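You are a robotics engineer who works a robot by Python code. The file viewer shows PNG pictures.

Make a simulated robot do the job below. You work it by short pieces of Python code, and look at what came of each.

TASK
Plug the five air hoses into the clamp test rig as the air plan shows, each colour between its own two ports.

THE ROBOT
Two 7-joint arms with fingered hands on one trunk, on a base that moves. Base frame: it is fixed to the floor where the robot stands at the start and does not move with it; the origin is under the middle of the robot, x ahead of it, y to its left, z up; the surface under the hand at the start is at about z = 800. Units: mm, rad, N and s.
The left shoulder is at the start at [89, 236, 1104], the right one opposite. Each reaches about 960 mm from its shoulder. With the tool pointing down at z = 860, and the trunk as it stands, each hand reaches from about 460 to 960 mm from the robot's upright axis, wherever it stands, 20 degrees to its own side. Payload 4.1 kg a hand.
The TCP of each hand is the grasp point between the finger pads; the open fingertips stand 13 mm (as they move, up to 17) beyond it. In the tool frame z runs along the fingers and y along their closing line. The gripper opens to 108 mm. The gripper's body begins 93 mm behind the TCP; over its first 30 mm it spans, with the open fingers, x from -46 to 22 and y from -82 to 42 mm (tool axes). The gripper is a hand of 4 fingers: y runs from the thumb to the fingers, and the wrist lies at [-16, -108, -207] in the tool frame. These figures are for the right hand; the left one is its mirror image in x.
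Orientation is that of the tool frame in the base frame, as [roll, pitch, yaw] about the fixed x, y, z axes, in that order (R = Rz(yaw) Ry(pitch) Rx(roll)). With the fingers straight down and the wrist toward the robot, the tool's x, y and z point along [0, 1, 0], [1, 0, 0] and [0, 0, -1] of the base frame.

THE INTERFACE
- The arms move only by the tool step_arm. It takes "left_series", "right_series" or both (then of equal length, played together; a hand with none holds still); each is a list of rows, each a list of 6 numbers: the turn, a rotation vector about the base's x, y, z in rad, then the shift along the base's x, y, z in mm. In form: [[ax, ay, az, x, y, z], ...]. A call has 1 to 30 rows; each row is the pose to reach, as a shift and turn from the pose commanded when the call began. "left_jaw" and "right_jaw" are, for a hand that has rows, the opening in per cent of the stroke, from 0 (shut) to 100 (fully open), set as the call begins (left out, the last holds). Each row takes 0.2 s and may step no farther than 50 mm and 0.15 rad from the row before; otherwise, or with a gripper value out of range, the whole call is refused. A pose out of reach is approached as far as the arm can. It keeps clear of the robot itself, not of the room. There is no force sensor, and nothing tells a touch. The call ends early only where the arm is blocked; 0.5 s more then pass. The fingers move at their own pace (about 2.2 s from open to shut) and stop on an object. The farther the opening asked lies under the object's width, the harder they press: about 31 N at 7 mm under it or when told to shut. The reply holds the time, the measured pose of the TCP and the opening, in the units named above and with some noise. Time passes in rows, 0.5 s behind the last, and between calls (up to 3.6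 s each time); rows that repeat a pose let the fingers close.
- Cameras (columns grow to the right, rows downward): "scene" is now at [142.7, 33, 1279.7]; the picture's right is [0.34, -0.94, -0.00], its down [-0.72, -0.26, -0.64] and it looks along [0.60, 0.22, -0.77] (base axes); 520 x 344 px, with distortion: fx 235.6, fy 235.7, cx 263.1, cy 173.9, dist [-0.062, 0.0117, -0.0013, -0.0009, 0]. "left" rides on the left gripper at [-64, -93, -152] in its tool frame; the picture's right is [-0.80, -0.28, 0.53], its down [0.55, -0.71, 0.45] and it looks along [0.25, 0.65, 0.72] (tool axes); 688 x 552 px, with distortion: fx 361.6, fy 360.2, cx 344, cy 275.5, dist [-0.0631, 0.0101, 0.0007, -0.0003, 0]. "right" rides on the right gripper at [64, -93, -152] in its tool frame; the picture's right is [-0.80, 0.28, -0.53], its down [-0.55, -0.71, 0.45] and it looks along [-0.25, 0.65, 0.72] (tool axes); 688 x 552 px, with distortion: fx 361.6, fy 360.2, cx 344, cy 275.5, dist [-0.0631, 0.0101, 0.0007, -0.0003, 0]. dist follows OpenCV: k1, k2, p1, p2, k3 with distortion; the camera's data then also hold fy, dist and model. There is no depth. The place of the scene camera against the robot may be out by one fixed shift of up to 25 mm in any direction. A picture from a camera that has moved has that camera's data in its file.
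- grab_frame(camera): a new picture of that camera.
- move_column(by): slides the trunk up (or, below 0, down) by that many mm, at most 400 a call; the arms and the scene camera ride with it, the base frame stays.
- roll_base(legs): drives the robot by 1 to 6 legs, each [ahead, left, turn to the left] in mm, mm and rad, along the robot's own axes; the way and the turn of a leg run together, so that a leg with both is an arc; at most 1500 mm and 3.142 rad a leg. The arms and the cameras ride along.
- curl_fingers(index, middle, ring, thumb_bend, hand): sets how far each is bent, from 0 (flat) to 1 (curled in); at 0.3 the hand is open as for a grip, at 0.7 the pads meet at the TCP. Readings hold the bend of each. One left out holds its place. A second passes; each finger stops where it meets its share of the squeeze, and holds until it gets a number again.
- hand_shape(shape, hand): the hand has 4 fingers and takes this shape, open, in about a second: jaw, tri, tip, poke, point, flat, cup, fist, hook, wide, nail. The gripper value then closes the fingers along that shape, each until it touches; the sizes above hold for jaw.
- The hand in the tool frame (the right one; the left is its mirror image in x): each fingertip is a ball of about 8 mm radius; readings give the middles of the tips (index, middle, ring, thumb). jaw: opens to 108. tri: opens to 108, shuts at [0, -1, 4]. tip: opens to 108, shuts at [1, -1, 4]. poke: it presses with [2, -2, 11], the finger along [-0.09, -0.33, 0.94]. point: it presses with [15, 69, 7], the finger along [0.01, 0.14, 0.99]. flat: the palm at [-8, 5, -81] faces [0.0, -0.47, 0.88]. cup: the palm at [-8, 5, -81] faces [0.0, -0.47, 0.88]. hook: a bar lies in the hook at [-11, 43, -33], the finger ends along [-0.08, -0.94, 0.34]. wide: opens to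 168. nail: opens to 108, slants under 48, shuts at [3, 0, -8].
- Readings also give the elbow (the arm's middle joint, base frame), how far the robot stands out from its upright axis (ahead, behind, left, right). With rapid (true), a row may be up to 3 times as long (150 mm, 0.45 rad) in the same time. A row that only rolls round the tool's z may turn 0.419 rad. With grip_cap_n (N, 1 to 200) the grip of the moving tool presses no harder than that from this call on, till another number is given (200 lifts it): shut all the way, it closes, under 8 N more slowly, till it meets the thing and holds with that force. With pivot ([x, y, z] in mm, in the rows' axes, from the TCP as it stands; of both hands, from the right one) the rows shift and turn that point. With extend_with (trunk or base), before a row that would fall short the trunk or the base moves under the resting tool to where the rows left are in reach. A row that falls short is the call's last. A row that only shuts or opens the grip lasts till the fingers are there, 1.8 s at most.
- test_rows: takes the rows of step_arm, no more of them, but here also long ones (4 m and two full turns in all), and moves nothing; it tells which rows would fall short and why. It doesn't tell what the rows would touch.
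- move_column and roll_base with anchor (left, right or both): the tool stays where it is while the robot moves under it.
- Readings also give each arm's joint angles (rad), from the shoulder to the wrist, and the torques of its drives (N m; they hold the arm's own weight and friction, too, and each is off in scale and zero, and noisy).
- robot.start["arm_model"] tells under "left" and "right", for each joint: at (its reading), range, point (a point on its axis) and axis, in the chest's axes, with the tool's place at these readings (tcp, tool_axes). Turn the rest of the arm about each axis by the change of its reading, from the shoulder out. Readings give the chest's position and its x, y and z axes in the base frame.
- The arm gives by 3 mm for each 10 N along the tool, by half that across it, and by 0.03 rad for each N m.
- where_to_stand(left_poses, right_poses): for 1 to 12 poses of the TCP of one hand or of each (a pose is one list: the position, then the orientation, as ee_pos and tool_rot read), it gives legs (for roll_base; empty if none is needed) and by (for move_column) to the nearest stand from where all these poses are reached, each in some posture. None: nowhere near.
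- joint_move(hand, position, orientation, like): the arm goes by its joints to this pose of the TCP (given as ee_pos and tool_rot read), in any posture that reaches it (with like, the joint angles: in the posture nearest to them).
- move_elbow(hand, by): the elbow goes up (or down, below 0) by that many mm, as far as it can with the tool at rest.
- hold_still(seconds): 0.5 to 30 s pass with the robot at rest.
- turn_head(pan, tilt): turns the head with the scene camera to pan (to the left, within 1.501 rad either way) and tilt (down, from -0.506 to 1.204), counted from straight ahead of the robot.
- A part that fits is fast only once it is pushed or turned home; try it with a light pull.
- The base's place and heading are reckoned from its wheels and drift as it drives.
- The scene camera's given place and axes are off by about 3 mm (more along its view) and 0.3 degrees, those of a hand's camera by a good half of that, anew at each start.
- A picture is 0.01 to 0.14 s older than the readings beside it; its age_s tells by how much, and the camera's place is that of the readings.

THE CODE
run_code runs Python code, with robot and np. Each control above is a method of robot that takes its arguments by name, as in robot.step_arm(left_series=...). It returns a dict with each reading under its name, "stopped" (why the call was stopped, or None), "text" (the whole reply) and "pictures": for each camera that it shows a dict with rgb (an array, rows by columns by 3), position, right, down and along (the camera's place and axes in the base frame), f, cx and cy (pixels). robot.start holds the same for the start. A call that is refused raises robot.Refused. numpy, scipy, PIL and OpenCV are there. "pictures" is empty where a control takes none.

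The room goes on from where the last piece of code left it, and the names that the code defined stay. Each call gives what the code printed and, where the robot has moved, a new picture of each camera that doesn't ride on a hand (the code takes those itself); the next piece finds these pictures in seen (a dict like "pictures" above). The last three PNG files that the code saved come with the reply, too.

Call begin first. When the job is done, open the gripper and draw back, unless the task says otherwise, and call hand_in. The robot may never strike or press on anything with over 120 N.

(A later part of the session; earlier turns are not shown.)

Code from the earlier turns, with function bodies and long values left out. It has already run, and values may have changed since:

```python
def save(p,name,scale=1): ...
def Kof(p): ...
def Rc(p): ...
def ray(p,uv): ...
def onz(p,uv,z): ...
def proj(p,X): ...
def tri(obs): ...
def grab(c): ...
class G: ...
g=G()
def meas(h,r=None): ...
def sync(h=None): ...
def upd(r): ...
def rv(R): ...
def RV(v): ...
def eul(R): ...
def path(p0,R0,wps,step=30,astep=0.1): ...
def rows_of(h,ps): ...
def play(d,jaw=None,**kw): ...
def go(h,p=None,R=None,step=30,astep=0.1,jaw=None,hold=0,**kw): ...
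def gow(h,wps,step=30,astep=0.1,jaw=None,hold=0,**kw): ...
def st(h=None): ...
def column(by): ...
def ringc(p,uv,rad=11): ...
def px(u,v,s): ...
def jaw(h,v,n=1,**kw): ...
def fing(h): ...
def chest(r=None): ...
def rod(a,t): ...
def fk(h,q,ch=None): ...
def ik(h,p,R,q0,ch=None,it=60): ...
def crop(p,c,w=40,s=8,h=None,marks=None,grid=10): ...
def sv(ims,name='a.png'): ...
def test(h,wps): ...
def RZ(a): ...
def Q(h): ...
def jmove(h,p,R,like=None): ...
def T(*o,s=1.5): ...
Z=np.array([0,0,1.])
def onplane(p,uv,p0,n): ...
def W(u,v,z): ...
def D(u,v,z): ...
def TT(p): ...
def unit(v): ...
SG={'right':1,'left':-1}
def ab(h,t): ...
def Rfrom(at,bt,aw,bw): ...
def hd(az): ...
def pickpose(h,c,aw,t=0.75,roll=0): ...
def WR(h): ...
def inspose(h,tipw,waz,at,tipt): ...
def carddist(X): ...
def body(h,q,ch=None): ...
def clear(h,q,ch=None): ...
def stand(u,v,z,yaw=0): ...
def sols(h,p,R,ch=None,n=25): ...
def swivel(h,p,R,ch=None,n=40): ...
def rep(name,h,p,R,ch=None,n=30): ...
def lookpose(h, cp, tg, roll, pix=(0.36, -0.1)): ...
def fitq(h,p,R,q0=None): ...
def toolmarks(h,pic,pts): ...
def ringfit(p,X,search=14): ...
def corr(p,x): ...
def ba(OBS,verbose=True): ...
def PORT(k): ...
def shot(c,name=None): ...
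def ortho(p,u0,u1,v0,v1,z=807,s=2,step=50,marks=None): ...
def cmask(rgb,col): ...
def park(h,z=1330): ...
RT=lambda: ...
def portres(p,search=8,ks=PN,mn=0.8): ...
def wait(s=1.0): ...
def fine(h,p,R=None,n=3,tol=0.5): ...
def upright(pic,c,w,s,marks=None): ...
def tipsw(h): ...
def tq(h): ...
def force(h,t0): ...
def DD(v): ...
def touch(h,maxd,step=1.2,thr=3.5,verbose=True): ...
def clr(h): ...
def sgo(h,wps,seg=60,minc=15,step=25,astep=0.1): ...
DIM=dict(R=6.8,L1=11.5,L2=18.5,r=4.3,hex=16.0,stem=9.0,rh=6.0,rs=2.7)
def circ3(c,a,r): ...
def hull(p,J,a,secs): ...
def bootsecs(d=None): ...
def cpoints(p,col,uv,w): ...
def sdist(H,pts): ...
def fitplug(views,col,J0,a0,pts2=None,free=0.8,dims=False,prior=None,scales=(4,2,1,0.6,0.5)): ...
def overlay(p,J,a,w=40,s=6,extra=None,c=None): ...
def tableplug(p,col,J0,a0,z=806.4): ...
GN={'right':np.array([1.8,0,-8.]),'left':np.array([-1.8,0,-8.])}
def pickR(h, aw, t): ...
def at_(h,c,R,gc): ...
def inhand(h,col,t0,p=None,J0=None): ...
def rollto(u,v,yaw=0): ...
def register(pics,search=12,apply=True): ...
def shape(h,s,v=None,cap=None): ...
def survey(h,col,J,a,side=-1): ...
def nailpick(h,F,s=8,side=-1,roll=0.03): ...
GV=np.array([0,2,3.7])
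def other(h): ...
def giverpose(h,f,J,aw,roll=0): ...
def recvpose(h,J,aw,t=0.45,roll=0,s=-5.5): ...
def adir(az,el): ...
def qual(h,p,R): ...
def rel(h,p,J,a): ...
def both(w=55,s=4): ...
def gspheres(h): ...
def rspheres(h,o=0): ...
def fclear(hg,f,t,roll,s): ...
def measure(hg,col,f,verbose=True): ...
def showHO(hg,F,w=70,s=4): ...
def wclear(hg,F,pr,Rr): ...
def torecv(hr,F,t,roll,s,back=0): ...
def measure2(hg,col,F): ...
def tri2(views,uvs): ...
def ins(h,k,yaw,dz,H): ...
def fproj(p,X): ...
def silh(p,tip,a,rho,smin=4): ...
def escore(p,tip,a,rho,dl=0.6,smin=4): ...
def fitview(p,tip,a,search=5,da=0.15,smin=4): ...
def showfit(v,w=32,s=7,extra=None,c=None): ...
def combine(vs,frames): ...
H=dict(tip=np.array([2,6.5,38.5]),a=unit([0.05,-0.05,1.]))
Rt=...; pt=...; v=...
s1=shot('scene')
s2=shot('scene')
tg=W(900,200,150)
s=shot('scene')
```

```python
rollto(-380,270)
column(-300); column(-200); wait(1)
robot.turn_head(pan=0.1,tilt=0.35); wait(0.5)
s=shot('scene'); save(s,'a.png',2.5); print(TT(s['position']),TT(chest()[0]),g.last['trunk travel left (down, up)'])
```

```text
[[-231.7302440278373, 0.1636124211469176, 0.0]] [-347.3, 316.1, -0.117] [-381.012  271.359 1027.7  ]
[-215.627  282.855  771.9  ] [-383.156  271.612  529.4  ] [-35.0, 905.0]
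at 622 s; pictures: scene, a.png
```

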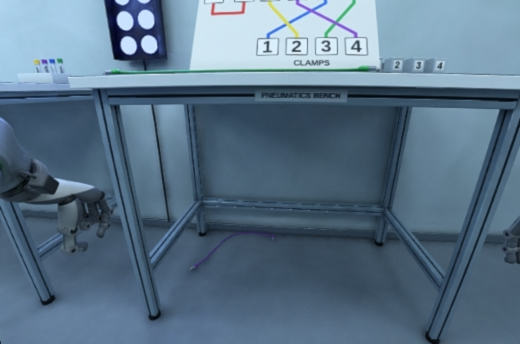

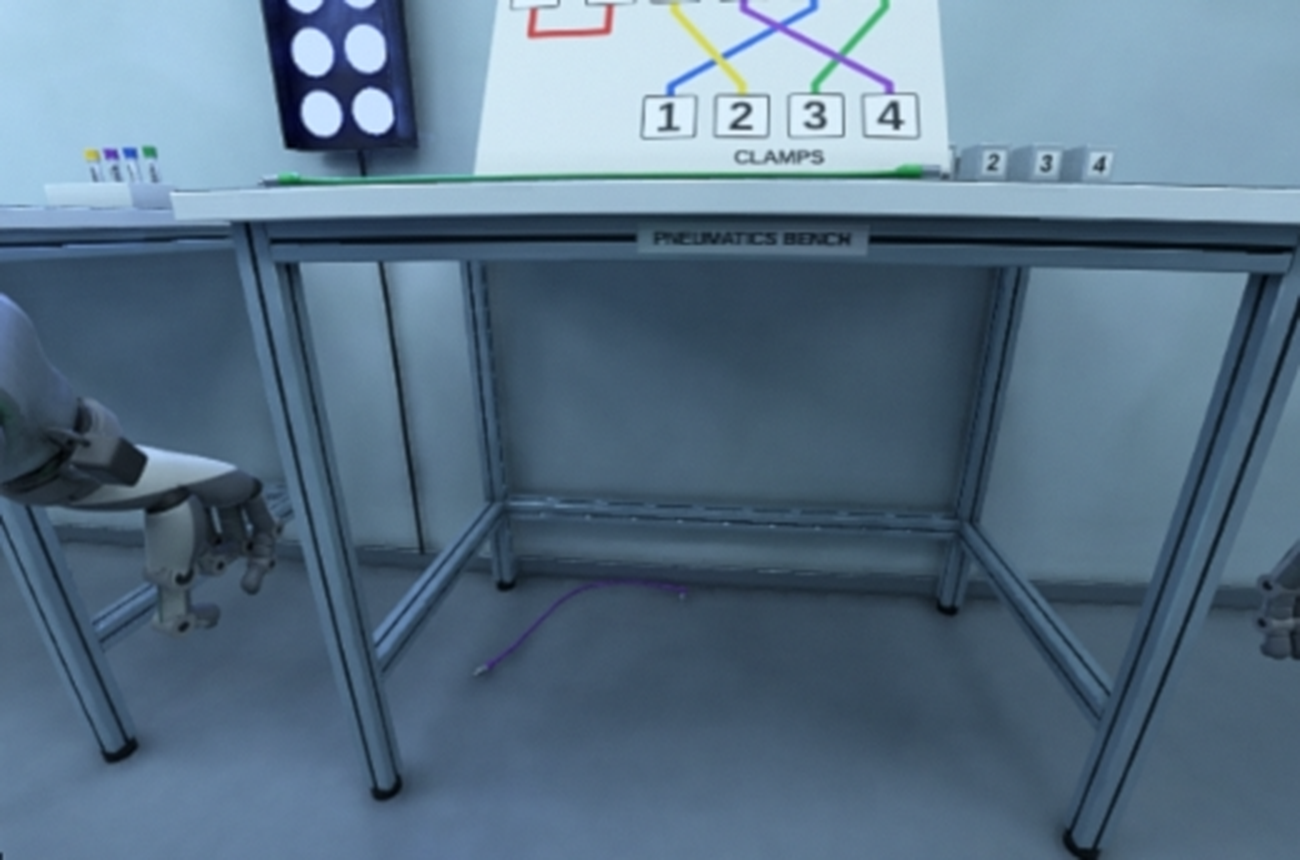

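```python
q_=lambda u,v:px(u,v,2.5)
print('plug',[TT(onz(s,q_(*uv),6)) for uv in [(475,675),(494,661),(540,620),(590,585),(682,596)]])
print('feet',[TT(onz(s,q_(*uv),0)) for uv in [(386,792),(506,586),(1084,845),(947,609)]])
print('side bar',[TT(onplane(s,q_(*uv),W(0,712,0),g.V)) for uv in [(385,675),(378,640),(497,525),(492,503)]])
print('apron',[TT(onplane(s,q_(*uv),W(308,0,0),g.U)) for uv in [(500,262),(500,222)]])
def tclear(h,q,ch=None):
    X,r_=body(h,q,ch); X=TT(X)
    def box(lo,hi): return (np.linalg.norm(X-np.clip(X,lo,hi),axis=1)-r_).min()
    return np.round([box([283,-265,720],[900,775,800]),box([305,700,0],[352,750,800]),box([305,700,165],[900,750,225]),box([305,-250,0],[352,-198,800]),box([830,-250,165],[900,750,225])])
aw=unit(D(-0.87,0.49,0)); R=pickR('right',aw,np.pi/2); p=at_('right',W(598,678,8.5),R,GN['right'])
for ch in [stand(-30,550,500),stand(-30,450,500),stand(-30,650,500)]:
    S=swivel('right',p,R,ch,12)
    for x in S[:3]: print(TT(ch[0]),np.round(x[1],2),round(x[2],2),np.round(TT(x[4])),tclear('right',x[1],ch))
```

```text
plug [array([580.269, 695.708,   6.   ]), array([619.626, 674.438,   6.   ]), array([747.387, 623.52 ,   6.   ]), array([880.516, 547.315,   6.   ]), array([860.039, 339.691,   6.   ])]
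feet [array([339.729, 736.813,   0.   ]), array([864.457, 737.088,   0.   ]), array([ 347.448, -234.304,    0.   ]), array([ 869.017, -227.615,    0.   ])]
side bar [array([362.566, 712.   , 200.733]), array([364.245, 712.   , 257.969]), array([794.057, 712.   , 195.673]), array([781.732, 712.   , 251.277])]
apron [array([308.   , 477.014, 737.981]), array([308.   , 474.089, 771.773])]
[-30. 550. 500.] [ 1.23  0.27 -1.82  1.28  0.87 -0.38  0.71] 0.67 [414. 314. 375.] [215. 133.  33. 452. 191.]
[-30. 550. 500.] [ 1.23  0.27 -1.82  1.28 -2.27  0.38 -2.43] 0.57 [414. 314. 375.] [215.  57.  70. 452. 320.]
[-30. 550. 500.] [ 0.95  0.23 -1.32  1.27  0.84 -0.71  0.25] 0.63 [367. 304. 288.] [249. 133.  33. 442. 191.]
[-30. 450. 500.] [ 1.26 -0.01 -1.79  0.97  1.11 -0.41  0.53] 0.4 [393. 319. 363.] [220. 133.  33. 408. 191.]
[-30. 450. 500.] [ 1.26 -0.01 -1.79  0.97 -2.04  0.41 -2.61] 0.39 [393. 319. 363.] [220.  37.  48. 408. 321.]
[-30. 450. 500.] [ 1.3  -0.01 -1.86  0.97  1.13 -0.37  0.59] 0.39 [396. 323. 373.] [217. 133.  33. 409. 191.]
[-30. 650. 500.] [ 1.24  0.49 -1.91  1.44  0.73 -0.27  0.83] 0.65 [414. 334. 401.] [205. 133.  33. 475. 191.]
[-30. 650. 500.] [ 0.81  0.42 -1.16  1.46  0.86 -0.79  0.09] 0.82 [338. 322. 267.] [260. 133.  33. 460. 191.]
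[-30. 650. 500.] [ 0.65  0.23 -0.55  1.11  0.9  -1.   -0.63] 0.63 [301. 367. 218.] [281. 244. 141. 505. 152.]
at 622 s; pictures: none, as the robot has not moved
```

```python
column(-28)
c,Rch=chest()
def relc(x,y,z): c,R=chest(); p=c+R@np.array([x,y,0.]); p[2]=z; return p
go('right',relc(560,-280,250),RT()); 
test('left',[(relc(330,500,280),RT())])
go('left',relc(330,500,280),RT()); st()
shape('right','nail',22,5)
rollto(-380,560); rollto(-120,560)
print(tclear('right',Q('right')),tclear('left',Q('left')))
robot.turn_head(pan=0.0,tilt=0.7)
```

```text
left hand would fall short: row 1 (row 1: joint 2, 4 at its end (1 is at the shoulder); short by 202.0 mm and 0.017 rad; another posture of the arm reaches the last pose; with extend_with the robot looks for a place from which the rows are in reach)
left fingertips at the last pose, as now bent (base frame): [[62.0, 769.0, 288.0], [38.0, 783.0, 332.0], [36.0, 801.0, 340.0], [20.0, 776.0, 289.0]]
off left [142.7 668.9 424.5] 206.0 0.01
clock: 627.2
left_ee_pos: [142.7, 668.9, 424.5]
left_tool_rot: [-3.132, 0.003, 1.453]
left_grip_width: 26.7
left_shape: nail
left_bend: [0.69, 0.93, 0.95, 0.3]
left_fingertips: [[-1.9, 21.0, -7.7], [9.1, -4.5, -52.2], [27.1, -8.1, -60.3], [-0.2, -20.8, -9.2]]
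left_joint angles: [0.243, 2.557, -0.492, 2.515, 1.396, -0.293, 1.103]
left_joint torques: [5.88, 11.78, 5.0, -5.5, -0.77, 0.43, 0.03]
left_
left [142.7 668.9 424.5] [-3.132  0.003  1.453] w 26.7 q [ 0.243  2.557 -0.492  2.515  1.396 -0.293  1.103] elb [-249.2, 769.1, 809.9] err [0. 0. 0.] [0. 0. 0.]
right [176.  -27.4 250. ] [ 3.14  -0.003  1.454] w 47.5 q [ 1.11   1.41  -1.415  2.372  0.653 -1.114  1.504] elb [-148.1, -288.8, 526.8] err [0.309 2.499 0.   ] [ 0.003 -0.002 -0.   ]
[[2.3331605982911054, 287.41483487630063, 0.0]] [-309.7, 598.0, -0.118] [-379.595  557.865  499.6  ]
[[257.9694901951246, 3.6489383142990324, 0.0]] [-55.0, 574.4, -0.118] [-121.255  563.12   500.3  ]
[176. 323. 369. 186. 351.] [ 166.  146.  319. 1067.  569.]
at 638 s; pictures: scene
```

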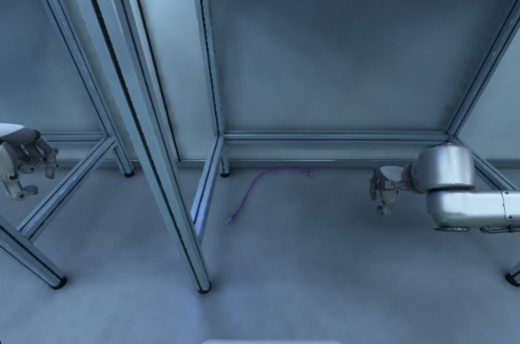

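```python
rollto(-45,560)
aw=unit(D(-0.87,0.49,0)); R=pickR('right',aw,np.pi/2)
def ugo(h,wps,step=25,astep=0.1,n=2):
    ps=path(*g.cmd[h],wps,step,astep)
    for i in range(0,len(ps),n):
        part=ps[i:i+n]; q,ok=ik(h,*part[-1],Q(h)); c=tclear(h,q)
        if c.min()<15: print('too near',c); return False
        if not play({h:part}): return False
    return True
print(ugo('right',[(W(560,450,120),RZ(0.6)@RT()),(W(610,620,75),R)])); wait(1.2); st('right'); print(tclear('right',Q('right')))
b=shot('right'); sv([ortho(b,540,680,610,750,z=6.4,s=4,step=10),b['rgb']])
```

```text
[[77.25933738673068, -3.12696305298601, 0.0]] [23.3, 560.6, -0.115] [-43.588 559.319 501.1  ]
True
right [678.1 546.2  74.1] [ 3.141 -0.001  2.51 ] w 24.7 q [ 1.319  0.503 -1.759  1.517  0.983 -0.436  0.613] elb [441.8, 201.9, 438.2] err [-0.811  0.379 -0.9  ] [ 0.001  0.    -0.002]
[192. 170.  48. 393. 172.]
at 649 s; pictures: scene, a.png
```

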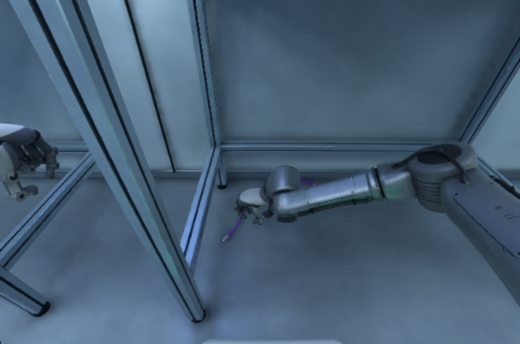

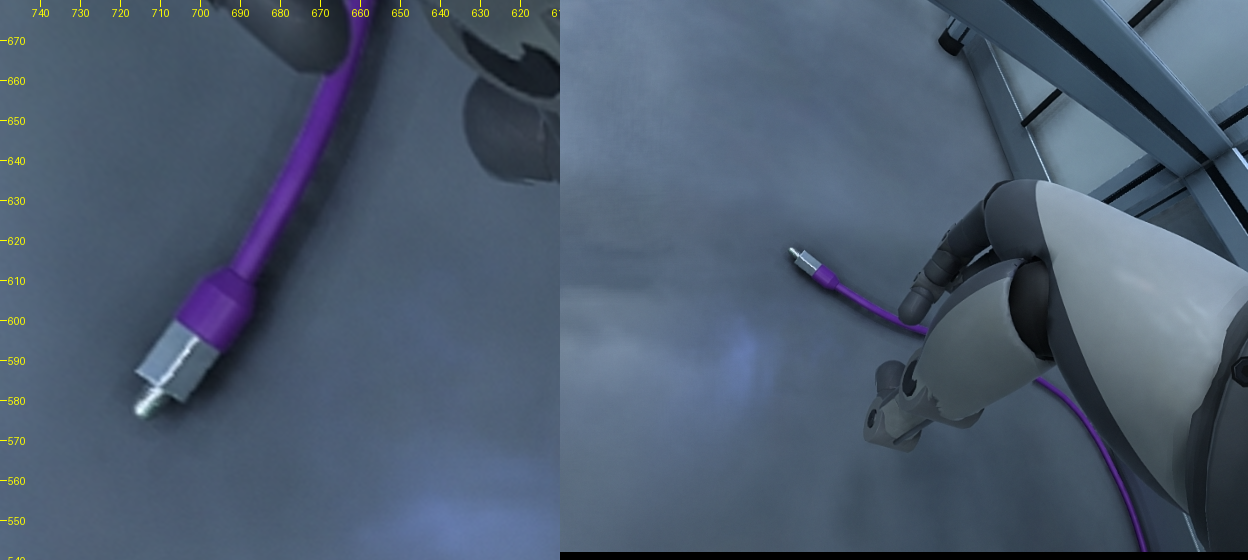

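```python
F1=tableplug(b,'purple',W(597,701,6.4),D(-0.8,0.6,0),z=6.4); print(TT(F1['J']),DD(F1['a']),F1['n'])
R=pickR('right',F1['a'],np.pi/2)
print(ugo('right',[(at_('right',F1['J']-F1['a']*25+Z*35,R,GN['right']),R)],step=15)); wait(1.2); print(tclear('right',Q('right')))
b2=shot('right'); F2=fitplug([b2,b],'purple',F1['J'],F1['a'],prior=lambda J,a:[a[2]/0.01]); print(TT(F2['J']),DD(F2['a']),F2['n'])
F=tableplug(b2,'purple',F1['J'],F1['a'],z=6.4); print(TT(F['J']),DD(F['a']),F['n'])
def nailpick(h,F,s=8,side=-1,roll=0.03,z0=800):
    aw=unit(F['a']*[1,1,0]); R=pickR(h,aw,side*np.pi/2); R=R@RV([roll,0,0]); c=F['J']+aw*s; c[2]=z0+8.5
    gow(h,[(at_(h,c+Z*25,R,GN[h]),R),(at_(h,c+Z*7,R,GN[h]),R)],step=8); wait(0.6)
    ok=touch(h,15,thr=3,verbose=False); print('touch',ok,TT(g.cmd[h][0]),[np.round(TT(x),1) for x in tipsw(h)[0:4:3]])
    ims=[crop(shot(h),(344-19*SG[h],340),45,3)]
    jaw(h,0,6,grip_cap_n=5); wait(1.0); w=[g.last[h+'_grip_width']]; ims.append(crop(shot(h),(344-19*SG[h],340),45,3))
    for dz in [4,4,12]:
        go(h,g.cmd[h][0]+Z*dz,step=4); wait(0.6); w.append(g.last[h+'_grip_width'])
    print('widths',w); ims.append(crop(shot(h),(344-19*SG[h],340),45,3)); return ims
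ims=nailpick('right',F,s=6,side=1,z0=0)
sv([overlay(b2,F['J'],F['a'],45,3)]+ims); print(tclear('right',Q('right')))
```

```text
[596.043 700.361   6.379] [-0.812  0.583  0.005] [73]
too near [207. 148.  13. 440. 165.]
False
[199. 157.  27. 415. 169.]
[601.557 704.509  -1.957] [-0.804  0.595 -0.006] [79, 72]
[598.172 700.336   6.371] [-0.803  0.597 -0.002] [81]
touch True [594.659 702.65   -2.096] [array([605.8, 719.4,   8.7]), array([584. , 687.2,  10.6])]
widths [10.4, 9.1, 6.2, 6.2]
[223. 109.  -3. 469. 192.]
at 667 s; pictures: scene, a.png
```

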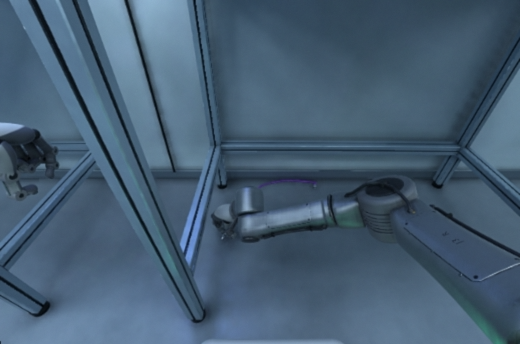

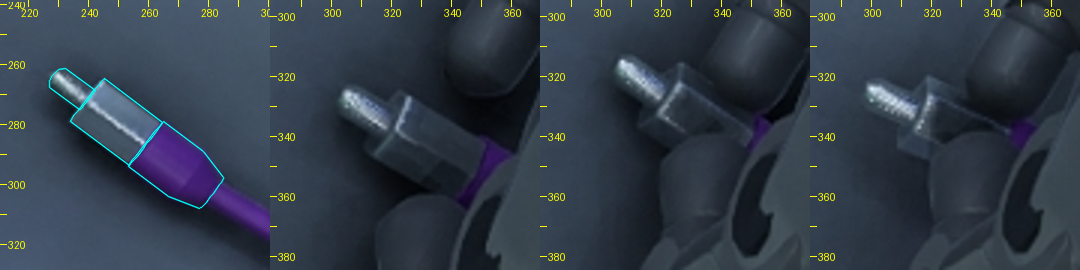

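```python
jaw('right',0,4,grip_cap_n=15); wait(0.5); fing('right')
R=pickR('right',unit(D(-0.9,0.4,0)),np.pi/2)
gow('right',[(W(570,620,35),None),(W(480,480,60),R)],step=10,astep=0.04); fing('right')
A=crop(shot('right'),(325,340),45,3)
r=upd(robot.roll_base(legs=[[-400,0,0]])); wait(1); sync(); fing('right'); print(TT(chest()[0]),TT(meas('right')[0]))
B=crop(shot('right'),(325,340),45,3); sv([A,B])
```

```text
right nail 4.0 [0.73, 1.0, 1.0, 0.29] [[4.7, 11.2, -8.4], [-9.0, -2.0, -63.2], [-26.9, -5.0, -71.7], [2.0, -10.0, -9.0]]
right nail 3.0 [0.73, 1.0, 1.0, 0.29] [[2.6, 10.8, -7.9], [-8.8, -2.2, -64.3], [-26.9, -5.0, -71.7], [2.0, -10.0, -9.0]]
right nail 3.1 [0.73, 1.0, 1.0, 0.29] [[2.6, 10.8, -7.9], [-8.8, -2.2, -64.3], [-26.9, -5.0, -71.7], [2.0, -10.0, -9.0]]
[-447.891  562.46   502.1  ] [ 77.024 481.91   60.1  ]
at 678 s; pictures: scene, a.png
```

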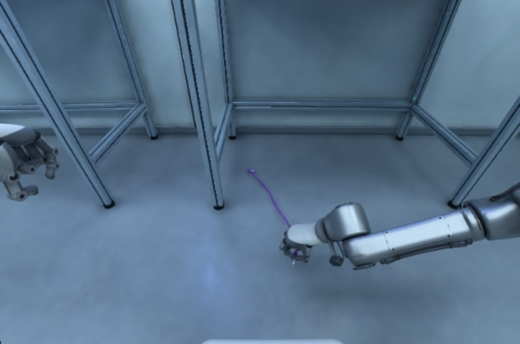

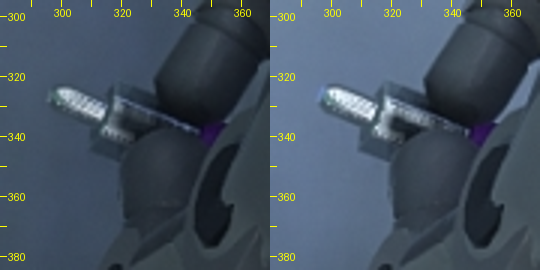

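```python
aT=np.array([np.sin(1.8),0,np.cos(1.8)])
Rup=Rfrom(aT,np.array([0,0,1.]),Z,D(0.5,0.87,0))
Rmid=Rfrom(aT,np.array([0,0,1.]),unit(D(-0.45,0.5,0.7)),D(-0.2,0.7,-0.6))
print(qual('right',W(100,430,450),Rup))
print(gow('right',[(W(90,460,230),Rmid),(W(110,430,450),Rup)],step=12,astep=0.05)); fing('right'); st('right')
A=crop(shot('right'),(325,340),45,3)
column(300); wait(1); fing('right')
go('left',relc(420,420,800),RT()); st('left')
B=crop(shot('right'),(325,340),45,3); sv([A,B]); robot.turn_head(pan=-0.2,tilt=0.7)
```

```text
no
True
right nail 3.4 [0.73, 1.0, 1.0, 0.29] [[2.8, 11.2, -7.6], [-8.8, -2.2, -64.3], [-26.9, -5.0, -71.7], [1.7, -8.0, -9.2]]
right [160.2 414.9 443.7] [ 3.073 -1.33   1.022] w 3.4 q [ 0.81   1.332 -1.112  2.512 -0.202 -0.942  3.012] elb [-190.4, 6.4, 463.4] err [-0.02  -0.309 -6.3  ] [-0.019 -0.007  0.023]
right nail 3.5 [0.73, 1.0, 1.0, 0.29] [[2.8, 11.2, -7.6], [-8.8, -2.2, -64.3], [-26.9, -5.0, -71.7], [1.7, -8.0, -9.2]]
left [ 90.5 981.8 799.2] [3.14  0.004 1.457] w 26.7 q [ 0.684  2.449 -0.513  2.452  1.913 -0.693  0.679] elb [-338.4, 1114.0, 1065.7] err [ 1.86   1.317 -0.8  ] [-0.004 -0.001  0.003]
at 696 s; pictures: scene, a.png
```

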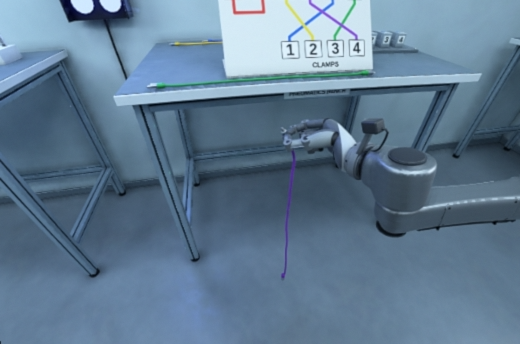

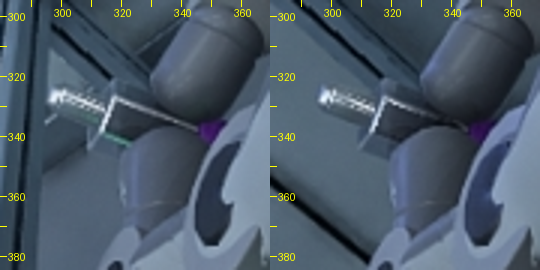

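```python
column(300); column(290); wait(1); fing('right')
Rup=Rfrom(aT,np.array([0,0,1.]),Z,D(0.1,1,0))
print(qual('right',relc(620,-250,1560),Rup))
print(gow('right',[(relc(620,-250,1560),Rup)],step=10,astep=0.05)); fing('right'); st('right')
park('left',1400)
robot.turn_head(pan=-0.2,tilt=0.8)
rollto(-440,180); wait(2); fing('right'); print(TT(meas('right')[0]))
```

```text
right nail 2.6 [0.72, 1.0, 1.0, 0.29] [[2.8, 11.2, -7.6], [-8.8, -2.2, -64.3], [-26.9, -5.0, -71.7], [1.7, -8.0, -9.2]]
no
True
right nail 3.0 [0.72, 1.0, 1.0, 0.29] [[2.8, 11.2, -7.6], [-8.8, -2.2, -64.3], [-26.9, -5.0, -71.7], [1.7, -8.0, -9.2]]
right [ 211.   290.4 1560.4] [-3.131 -1.34   1.341] w 3.0 q [ 1.501  1.698 -1.068  2.012  2.22  -0.396  1.21 ] elb [-261.6, 7.6, 1528.9] err [ 0.043 -1.051  0.4  ] [-0.001  0.003 -0.003]
[[5.465831262214136, -381.34499862657606, 0.0]] [-417.5, 219.1, -0.119] [-438.158  173.758 1391.4  ]
right nail 3.0 [0.72, 1.0, 1.0, 0.29] [[2.8, 11.2, -7.6], [-8.8, -2.2, -64.3], [-26.9, -5.0, -71.7], [1.7, -8.0, -9.2]]
[ 181.122  -75.671 1561.7  ]
at 725 s; pictures: scene
```

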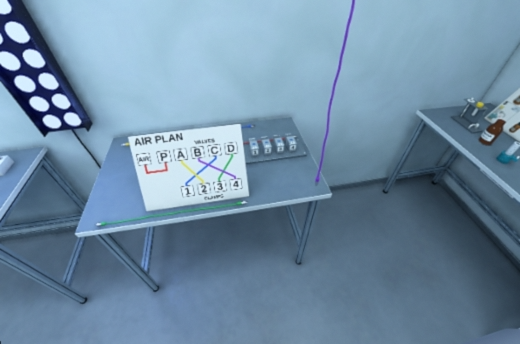

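```python
rollto(130,185); robot.turn_head(pan=-0.2,tilt=0.9); wait(3); fing('right'); print(TT(meas('right')[0]))
print(sgo('left',[(W(640,420,1230),RV(g.V*0.3)@RT())])); wait(1)
a=shot('left'); register([a],search=16); save(a,'a.png'); st()
```

```text
[[571.0250449898106, 16.375811688738693, 0.0]] [147.9, 175.3, -0.119] [ 128.461  187.694 1391.8  ]
right nail 3.0 [0.72, 1.0, 1.0, 0.29] [[2.8, 11.2, -7.6], [-8.8, -2.2, -64.3], [-26.9, -5.0, -71.7], [1.7, -8.0, -9.2]]
[ 747.687  -63.855 1560.7  ]
True
['AIR', 'P', 'A', 'B', 'C', 'D']
shift [ 2.095  1.07  -0.059] turn 0.00165006327477382 rms px 0.06408767616515436
left [ 685.4  343.7 1230.9] [-2.845  0.     1.451] w 26.7 q [-0.841  2.534  0.815  2.293  1.513 -0.805  1.393] elb [458.1, 606.1, 1628.9] err [-0.068  0.01   0.9  ] [-0.    -0.003 -0.003]
right [ 736.  -149.9 1560.7] [-3.127 -1.34   1.332] w 2.7 q [ 1.497  1.702 -1.068  2.018  2.22  -0.393  1.208] elb [260.4, -432.4, 1531.3] err [ 0.  -0.5 -0.1] [0.    0.001 0.001]
at 742 s; pictures: scene, a.png
```

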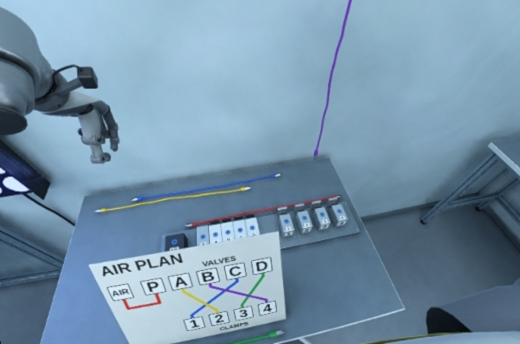

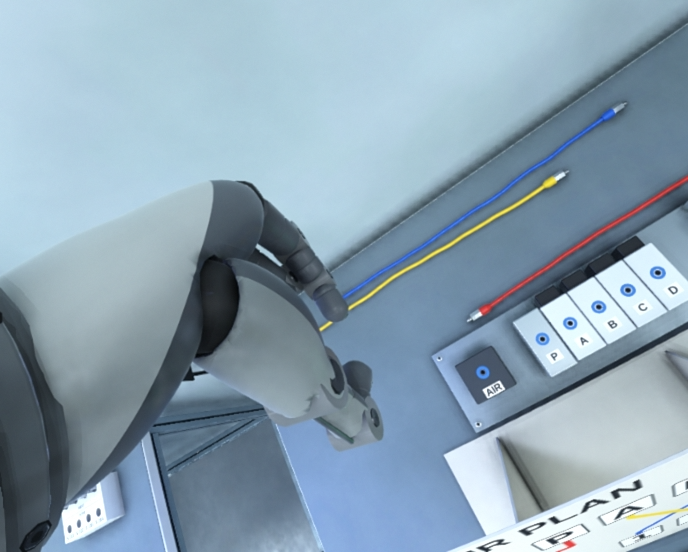

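```python
go('left',W(620,700,1300),RT())
q0=np.array([1.0,1.3,-0.8,2.1,1.3,-1.4,1.0]); jmove('left',W(680,720,1250),RT(),q0); st('left')
def Rel(el): return Rfrom(aT,np.array([0,0,1.]),adir(np.pi/2,el),adir(np.pi/2,el-np.pi/2))
wps=[(W(748,-135,1450),Rel(1.5)),(W(748,-135,1395),Rel(1.45))]
print(sgo('right',wps,step=12,astep=0.05)); wait(3); fing('right')
wps=[(W(748,0,1345),Rel(1.3)),(W(748,150,1240),Rel(1.15)),(W(748,290,1070),Rel(0.9))]
print(sgo('right',wps,step=12,astep=0.05)); wait(1); fing('right'); st('right'); print(clr('right'))
```

```text
left [ 761.9  638.6 1250.2] [-3.138  0.     1.452] w 26.7 q [ 0.476  1.892 -0.602  2.059  1.431 -0.756  0.627] elb [324.6, 757.4, 1510.1] err [0.558 0.543 0.2  ] [ 0.     0.004 -0.004]
True
right nail 2.9 [0.72, 1.0, 1.0, 0.29] [[2.8, 11.2, -7.6], [-8.8, -2.2, -64.3], [-26.9, -5.0, -71.7], [1.7, -8.0, -9.2]]
True
right nail 2.8 [0.72, 1.0, 1.0, 0.29] [[2.8, 11.2, -7.6], [-8.8, -2.2, -64.3], [-26.9, -5.0, -71.7], [1.7, -8.0, -9.2]]
right [ 778.9  204.2 1070.2] [-3.136 -0.671  1.456] w 2.8 q [ 0.983  0.559 -1.356  1.843  0.284 -0.894  2.023] elb [508.4, -236.3, 1233.3] err [-0.732  1.102  0.2  ] [0.001 0.004 0.003]
[157. 109.]
at 774 s; pictures: scene
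```

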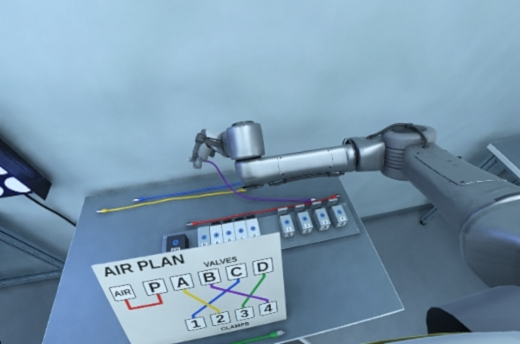

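```python
wps=[(W(750,370,930),Rel(0.6)),(W(752,405,850),Rel(0.35)),(W(752,410,815),Rel(0.25))]
print(sgo('right',wps,step=10,astep=0.05)); wait(0.6); fing('right'); print(clr('right'))
touch('right',16,verbose=False); print(TT(g.cmd['right'][0]))
jaw('right',22,4); go('right',g.cmd['right'][0]+Z*40,step=8)
print(sgo('right',[(W(740,300,1000),RT()),(W(700,50,1120),RV(g.V*0.3)@RT())])); shape('right','jaw',45); wait(1)
b=shot('right'); register([b]); sv(ortho(b,560,930,-270,500,s=1.5))
```

```text
True
right nail 2.8 [0.72, 1.0, 1.0, 0.29] [[2.8, 11.2, -7.6], [-8.8, -2.2, -64.3], [-26.9, -5.0, -71.7], [1.7, -8.0, -9.2]]
[ 34. 106.]
[752.  410.  806.6]
True
['B', 'C', 'D', '1', '2', '3', '4']
shift [-1.395 -0.631  0.161] turn -0.0010771305686116865 rms px 0.06589509201081754
at 810 s; pictures: scene, a.png
```

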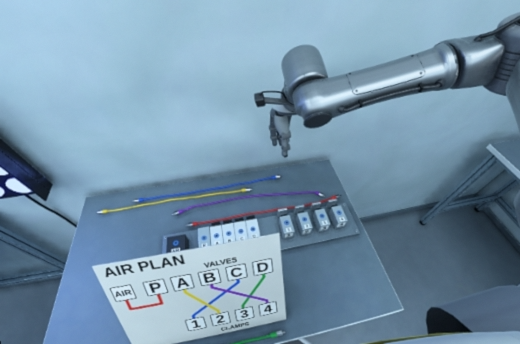

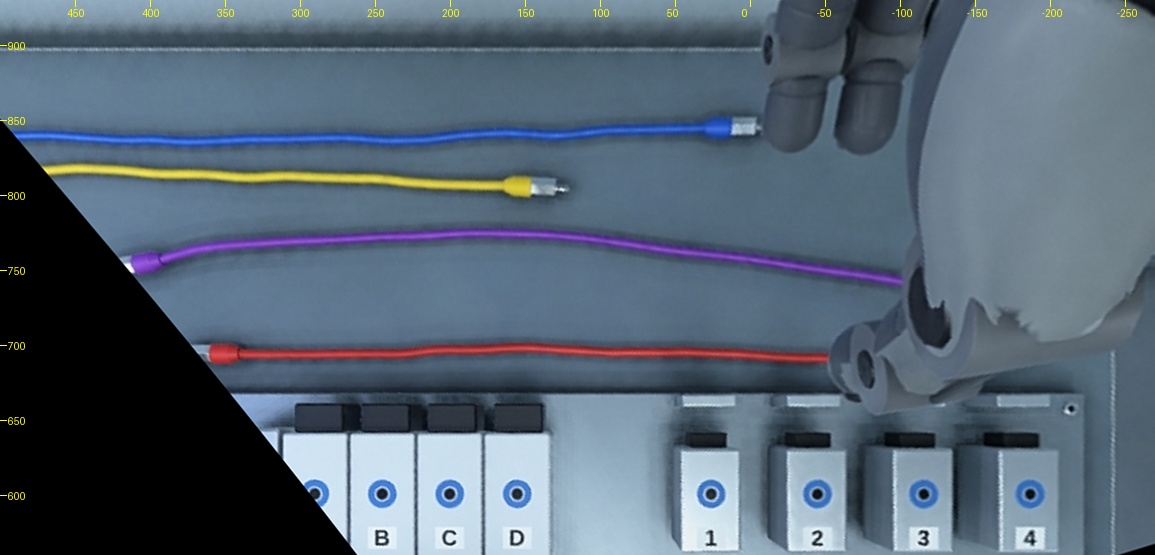

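```python
rollto(190,300); robot.turn_head(pan=0,tilt=1.0); column(1356-chest()[0][2])
print(sgo('left',[(W(740,560,1100),RV(g.V*0.3)@RT())])); wait(1)
a=shot('left'); b=shot('right'); register([a,b]); st()
jaw('left',22,3,grip_cap_n=5)
F=survey('left','purple',W(754,410,806.4),D(-0.15,1,0))
ims=nailpick('left',F,s=9)
jaw('left',0,4,grip_cap_n=15); wait(0.5); fing('left')
f=inhand('left','purple',np.radians(-108),J0=np.array([-10,0,1.])); print(f['Jt'],np.degrees(f['t']),f['n'])
sv([overlay(F['p'],F['J'],F['a'],45,3)]+ims); print(clr('left'))
```

```text
[[64.69671347402902, 110.07701068266731, 0.0]] [223.2, 274.4, -0.123] [ 193.833  299.018 1401.8  ]
True
['A', 'B', 'C', 'D']
shift [-0.48   0.573 -0.061] turn -0.0012560394099711384 rms px 0.08804506300991091
left [ 803.1  471.  1097.7] [-2.843  0.001  1.455] w 26.7 q [ 0.826  1.168 -0.852  2.258  1.059 -1.52   1.189] elb [583.0, 786.9, 1287.2] err [ 1.519 -0.577 -2.3  ] [-0.001 -0.001  0.   ]
right [ 778.1   69.8 1085.6] [-2.84  -0.023  1.449] w 48.8 q [ 1.398  1.018 -1.536  2.173  1.089 -1.239  1.569] elb [561.4, -234.2, 1393.2] err [ 0.4 -0.9 -1.1] [ 0.004  0.001 -0.001]
J [753.341 410.265 806.37 ] a [-0.2    0.98   0.006] [91] clear [ 49. 111.]
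touch True [750.945 420.799 800.304] [array([772.3, 421.3, 808.2]), array([734., 416., 812.])]
widths [8.1, 7.1, 6.7, 6.7]
left nail 5.3 [0.73, 1.0, 1.0, 0.29] [[-3.8, 10.0, -7.9], [9.6, -1.4, -63.2], [26.7, -5.1, -70.9], [-1.7, -9.7, -8.7]]
[-10.576   0.477   0.19 ] -104.0679485887325 [119]
[ 35. 107.]
at 845 s; pictures: scene, a.png
```

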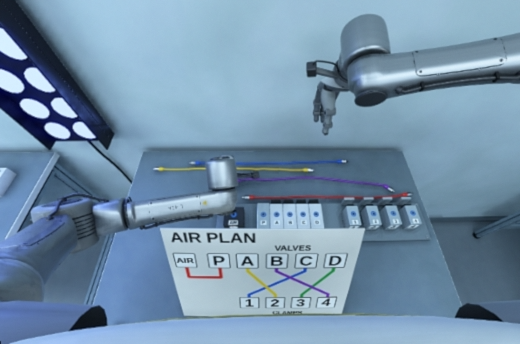

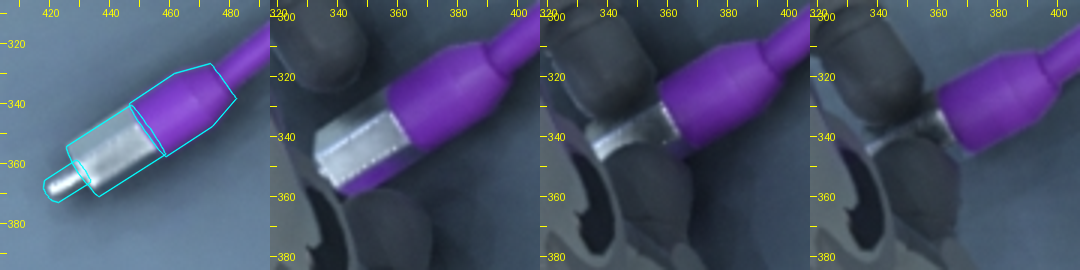

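```python
for t_ in [0.3,0.45,0.6]: print(t_,[(r_,float(round(fclear('left',f,t_,r_,-6),1))) for r_ in [-1.57,-1.35,-1.15,-0.85]])
def present(hg,f,Jw,aw,roll):
    ps=[(g.cmd[hg][0]+Z*60,None)]+[giverpose(hg,f,Jw-Z*(1-s_)*60,aw,roll*s_) for s_ in np.linspace(0.2,1,5)]
    ok=sgo(hg,ps,step=12,astep=0.06); wait(0.5); fing(hg); print('present',ok,clr(hg)); return ok
def approach(hg,col,f,t,roll,s):
    hr=other(hg); pg,Rg=meas(hg); J=pg+Rg@f['Jt']; aw=Rg@f['at']; pr,Rr=recvpose(hr,J,aw,t,roll,s); bw=Rr@ab(hr,t)[1]
    ok=sgo(hr,[(pr-aw*90+bw*110,Rr),(pr-aw*55+bw*45,Rr)])
    if not ok: return None
    gow(hr,[(pr-aw*28+bw*10,Rr)],step=8); wait(1); print('clear',clr(hr))
    F=measure2(hg,col,dict(J=J,a=aw))
    if min(F['n'])<40: print('poor fit'); return F
    pr,Rr,c=torecv(hr,F,t,roll,s,10); go(hr,pr,Rr,step=5,astep=0.04); jaw(hr,30,3); wait(0.8)
    F=measure2(hg,col,F); print('finger clearance',torecv(hr,F,t,roll,s)[2]); return F
if present('left',f,W(725,395,965),adir(np.pi/2,-0.3),1.05):
    F=approach('left','purple',f,0.45,-0.15,-6.5); sv(showHO('left',F))
```

```text
0.3 [(-1.57, -1.9), (-1.35, -0.7), (-1.15, 0.6), (-0.85, 1.3)]
0.45 [(-1.57, -2.9), (-1.35, -1.6), (-1.15, -0.1), (-0.85, -0.1)]
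0.6 [(-1.57, -3.7), (-1.35, -2.2), (-1.15, -0.7), (-0.85, -1.6)]
left nail 4.4 [0.73, 1.0, 1.0, 0.29] [[-2.8, 9.7, -8.0], [9.6, -1.4, -63.2], [26.7, -5.1, -70.9], [-1.7, -9.7, -8.7]]
present True [183.  19.]
clear [ 35. 136.]
J [726.95  395.492 963.378] a [ 0.031  0.968 -0.247] o [-2.772 -1.58  -3.048] [104, 114] in receiver [ 4.388  2.922 37.546] [0.466 0.037 0.884] in giver [-9.525  3.054  3.603] [ 0.957  0.026 -0.288]
J [727.671 396.572 962.119] a [ 0.039  0.97  -0.238] o [-4.227 -2.709 -3.018] [124, 111] in receiver [ 6.697  2.494 20.832] [0.44  0.017 0.898] in giver [-9.052  3.768  4.752] [ 0.954  0.022 -0.299]
finger clearance -0.9
at 870 s; pictures: scene, a.png
```

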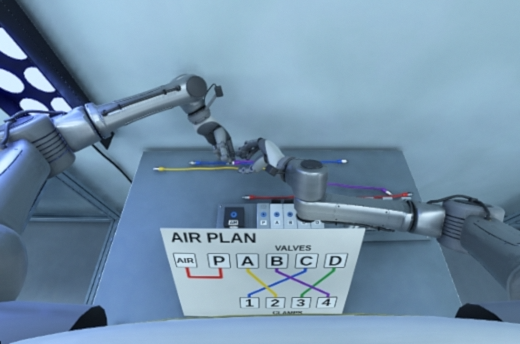

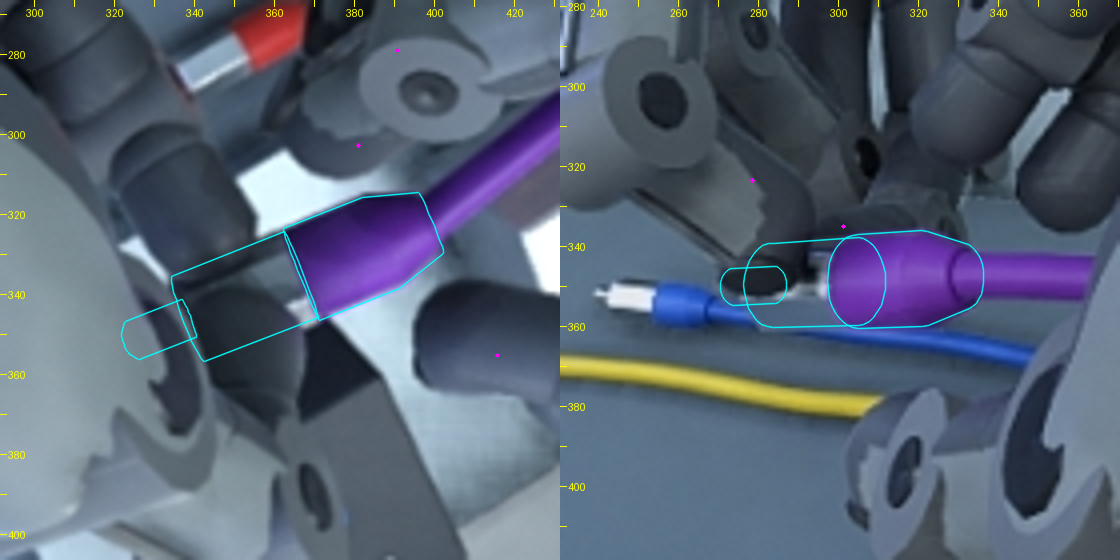

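```python
DIM['R']=6.3
def measure2(hg,col,F,pics=None):
    hr=other(hg); a,b=pics or (shot(hg),shot(hr))
    # the offset between the cameras may only lie along the line that neither can resolve
    da,db=unit(F['J']-a['position']),unit(F['J']-b['position']); n=unit(np.cross(da,db))
    fa=fitplug([a],col,F['J'],F['a'],prior=lambda J,ax:[(J-F['J'])@da/0.5,(ax-F['a'])@da/0.05]); fb=fitplug([b],col,F['J'],F['a'],prior=lambda J,ax:[(J-F['J'])@db/0.5,(ax-F['a'])@db/0.05])
    for it in range(2):
        Ja,Jb=fa['J']-fa['a']*8,fb['J']-fb['a']*8
        da,db=unit(Ja-a['position']),unit(Jb-b['position']); n=unit(np.cross(da,db))
        x=np.linalg.solve(np.c_[db,-da,n],Ja-Jb); C=Jb+db*x[0]; o=n*x[2]
        ax=unit(np.cross(np.cross(fa['a'],da),np.cross(fb['a'],db))); ax*=np.sign(ax@F['a']); J=C+ax*8
        if it==0:
            fa=fitplug([a],col,J+o,ax,prior=lambda J_,a_:[(J_-J-o)@da/0.2,(a_-ax)@da/0.01],scales=(1,0.6,0.5)); fb=fitplug([b],col,J,ax,prior=lambda J_,a_:[(J_-J)@db/0.2,(a_-ax)@db/0.01],scales=(1,0.6,0.5))
    F=dict(J=J,a=ax,o=[o*0,o],n=fb['n']+fa['n'],pa=a,pb=b)
    print('J',TT(F['J']),'a',DD(F['a']),'o',DD(F['o'][1]),F['n'],'in receiver',*rel(hr,b,F['J'],F['a']),'in giver',*rel(hg,a,F['J']+F['o'][1],F['a'])); return F
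F=measure2('left','purple',F,(F['pa'],F['pb']))
for t_ in (0.3,0.45): print([[torecv('right',F,t_,r_,s_)[2] for r_ in (-0.15,0,0.15)] for s_ in (-6.5,-7.5)])
```

```text
J [726.161 395.066 963.822] a [ 0.056  0.955 -0.291] o [ 0.241 -0.397 -0.058] [123, 106] in receiver [ 7.191  1.222 18.469] [0.387 0.026 0.922] in giver [-10.658   1.066   0.143] [ 0.955  0.078 -0.287]
[[1.4, 2.5, 2.3], [2.2, 3.3, 3.0]]
[[0.6, 1.8, 0.8], [1.4, 2.5, 1.5]]
at 870 s; pictures: none, as the robot has not moved
```

```python
def seat(hg,col,F,t,roll,s,n=3):
    hr=other(hg)
    for i in range(n):
        pr,Rr,c=torecv(hr,F,t,roll,s); go(hr,pr,Rr,step=4,astep=0.04); wait(0.8)
        F=measure2(hg,col,F); e=rel(hr,F['pb'],F['J']+s*F['a'],F['a'])[0]-GV; print('clearance',c,'error',e)
        if np.linalg.norm(e)<1.1: break
    return F
GV=np.array([0,2.2,3.7])
F=seat('left','purple',F,0.45,0,-7)
jaw('right',0,8,grip_cap_n=6); wait(1.5); fing('right'); fing('left')
ims=both(45,4)
jaw('right',0,4,grip_cap_n=11); wait(1.0); fing('right'); ims+=both(45,4)
sv(ims)
```

```text
J [726.047 394.953 963.923] a [ 0.066  0.962 -0.264] o [ 0.084 -0.16  -0.015] [119, 108] in receiver [3.727 1.172 8.084] [0.455 0.011 0.89 ] in giver [-10.675   0.839   0.308] [ 0.949  0.058 -0.309]
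clearance 2.0 error [ 0.54  -1.105 -1.848]
J [726.712 394.006 965.932] a [ 0.037  0.914 -0.404] o [-0.107  0.196  0.021] [111, 114] in receiver [4.037 2.66  9.27 ] [ 0.292 -0.023  0.956] in giver [-12.119  -0.537  -0.642] [ 0.962  0.173 -0.212]
clearance 2.2 error [ 1.992  0.618 -1.123]
J [725.141 395.58  963.839] a [ 0.028  0.949 -0.314] o [ 0.449 -1.024 -0.043] [121, 102] in receiver [ 1.553  1.516 11.762] [ 0.514 -0.01   0.858] in giver [-10.873   0.756   0.947] [ 0.964  0.086 -0.252]
clearance 1.8 error [-2.045 -0.613  2.058]
right jaw 2.6 [0.69, 0.68, 0.71, 0.68] [[9.3, 6.2, 4.9], [-9.4, 10.8, 3.8], [-27.1, 3.1, 0.2], [1.3, -10.9, 2.7]]
left nail 3.6 [0.73, 1.0, 1.0, 0.29] [[-4.2, 9.9, -8.2], [9.6, -1.4, -63.2], [26.7, -5.1, -70.9], [-0.9, -9.1, -9.0]]
right jaw 3.2 [0.7, 0.68, 0.71, 0.68] [[8.1, 6.1, 4.9], [-9.4, 10.8, 3.8], [-26.3, 1.7, -0.5], [0.1, -10.4, 4.1]]
at 884 s; pictures: scene, a.png
```

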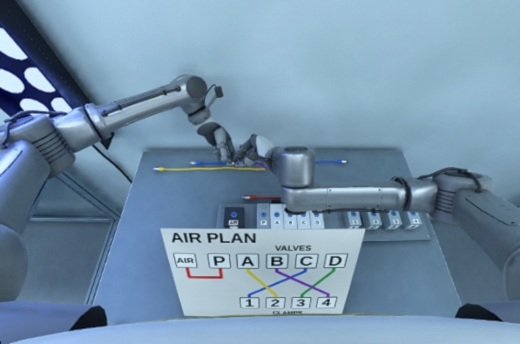

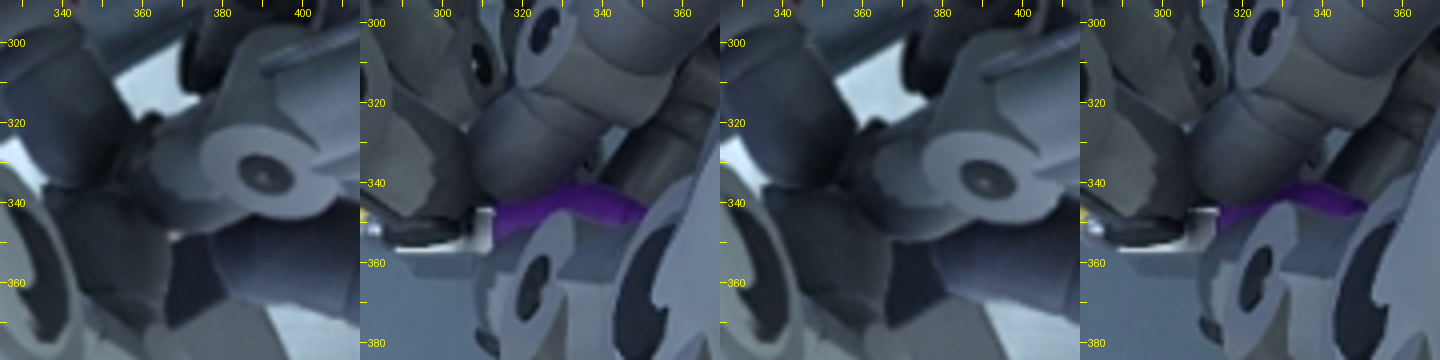

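```python
jaw('right',24,4); wait(0.5)
pr,Rr=g.cmd['right']; go('right',pr+Rr@np.array([-1.8,0,1.0])); wait(0.8)
F=measure2('left','purple',F); print(rel('right',F['pb'],F['J']-7*F['a'],F['a'])[0]-GV); ims=showHO('left',F,45,4)
jaw('right',0,8,grip_cap_n=6); wait(1.5); fing('right'); fing('left')
ims+=both(45,4); sv(ims)
```

```text
J [725.081 396.887 962.792] a [ 0.059  0.97  -0.236] o [ 0.383 -0.863 -0.041] [117, 90] in receiver [ 3.2    1.178 11.675] [0.582 0.02  0.813] in giver [-9.848  1.579  1.872] [ 0.948  0.029 -0.317]
[-0.87  -1.163  2.282]
right jaw 4.3 [0.68, 0.69, 0.71, 0.67] [[9.1, 8.7, 5.4], [-10.4, 9.4, 3.5], [-27.9, 2.5, -0.3], [0.4, -11.8, 2.6]]
left nail 3.4 [0.73, 1.0, 1.0, 0.29] [[-3.4, 9.6, -8.6], [9.6, -1.4, -63.2], [26.7, -5.1, -70.9], [-2.5, -8.9, -8.9]]
at 892 s; pictures: scene, a.png
```

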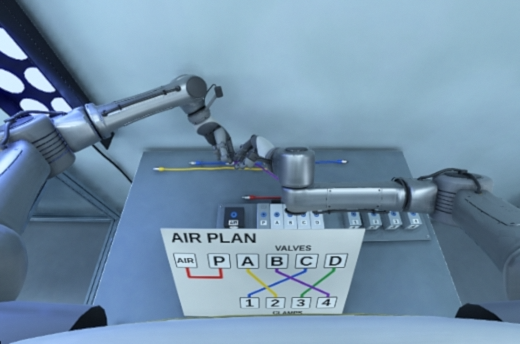

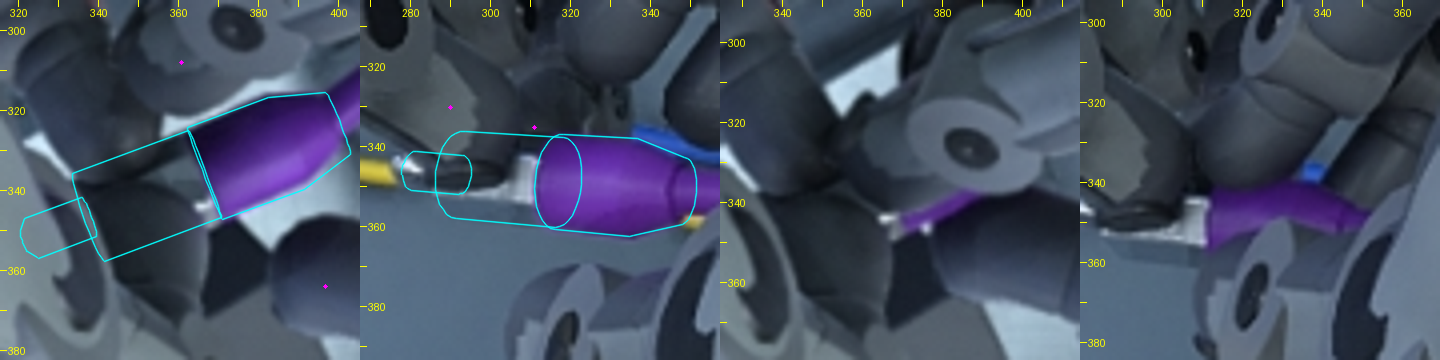

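```python
def release_giver(hg,aw):
    jaw(hg,24,5); wait(0.3); pg,Rg=g.cmd[hg]
    return gow(hg,[(pg-Rg[:,2]*14+aw*10,Rg),(pg-Rg[:,2]*30+aw*50,Rg),(pg-Rg[:,2]*30+aw*110+Z*50,Rg)],step=8)
jaw('right',0,4,grip_cap_n=12); wait(0.8); fing('right')
release_giver('left',F['a']); wait(0.5); fing('right')
b=shot('right'); ims=[crop(b,(310,345),45,4)]
H=dict(a=unit([np.sin(0.5),0,np.cos(0.5)])); H['tip']=np.array([3.5,1.2,11])+25*H['a']
pt,Rt=b['tool']; v=fitview(b,pt+Rt@H['tip'],Rt@H['a'],5,0.25); ims.append(showfit(v,30,6)); print(v['score'],Rt.T@(v['tip']-pt),Rt.T@v['a'])
p,R=ins('right','B',2.1,40,H); print(qual('right',p,R))
sv(ims)
```

```text
right jaw 0.8 [0.69, 0.69, 0.71, 0.69] [[9.4, 7.9, 4.9], [-10.4, 9.4, 3.5], [-27.4, 1.1, -0.4], [1.1, -10.1, 2.4]]
Traceback (most recent call last):
  File "code83", line 6, in <module>
    release_giver('left',F['a']); wait(0.5); fing('right')
    ~~~~~~~~~~~~~^^^^^^^^^^^^^^^
  File "code83", line 3, in release_giver
    jaw(hg,24,5); wait(0.3); pg,Rg=g.cmd[hg]
                  ~~~~^^^^^
  File "code23", line 2, in wait
    def wait(s=1.0): return upd(robot.hold_still(seconds=s))
                                ~~~~~~~~~~~~~~~~^^^^^^^^^^^
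Refused: 0.3 is not a number from 0.5 to 30
at 897 s; pictures: scene
```

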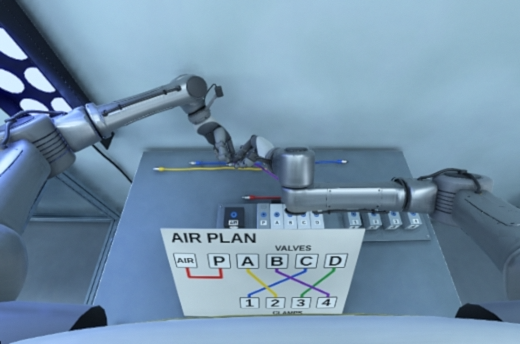

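```python
def wait(s=1.0): return upd(robot.hold_still(seconds=max(0.5,s)))
release_giver('left',F['a']); wait(0.5); fing('right')
b=shot('right'); ims=[crop(b,(310,345),45,4)]
H=dict(a=unit([np.sin(0.5),0,np.cos(0.5)])); H['tip']=np.array([3.5,1.2,11])+25*H['a']
pt,Rt=b['tool']; v=fitview(b,pt+Rt@H['tip'],Rt@H['a'],5,0.25); ims.append(showfit(v,30,6)); print(v['score'],Rt.T@(v['tip']-pt),Rt.T@v['a'])
p,R=ins('right','B',2.1,40,H); print(qual('right',p,R))
sv(ims)
```

```text
right jaw 0.7 [0.7, 0.68, 0.71, 0.69] [[7.5, 6.5, 4.6], [-10.2, 9.6, 4.8], [-27.4, 1.1, -0.4], [1.1, -10.1, 2.4]]
0.8273298841655387 [16.53   0.397 33.613] [ 0.425 -0.076  0.902]
m 0.47 clr [ 24. 268.] q [ 1.27  0.96 -2.1   2.03 -0.76 -0.04  1.03]
at 904 s; pictures: scene, a.png
```

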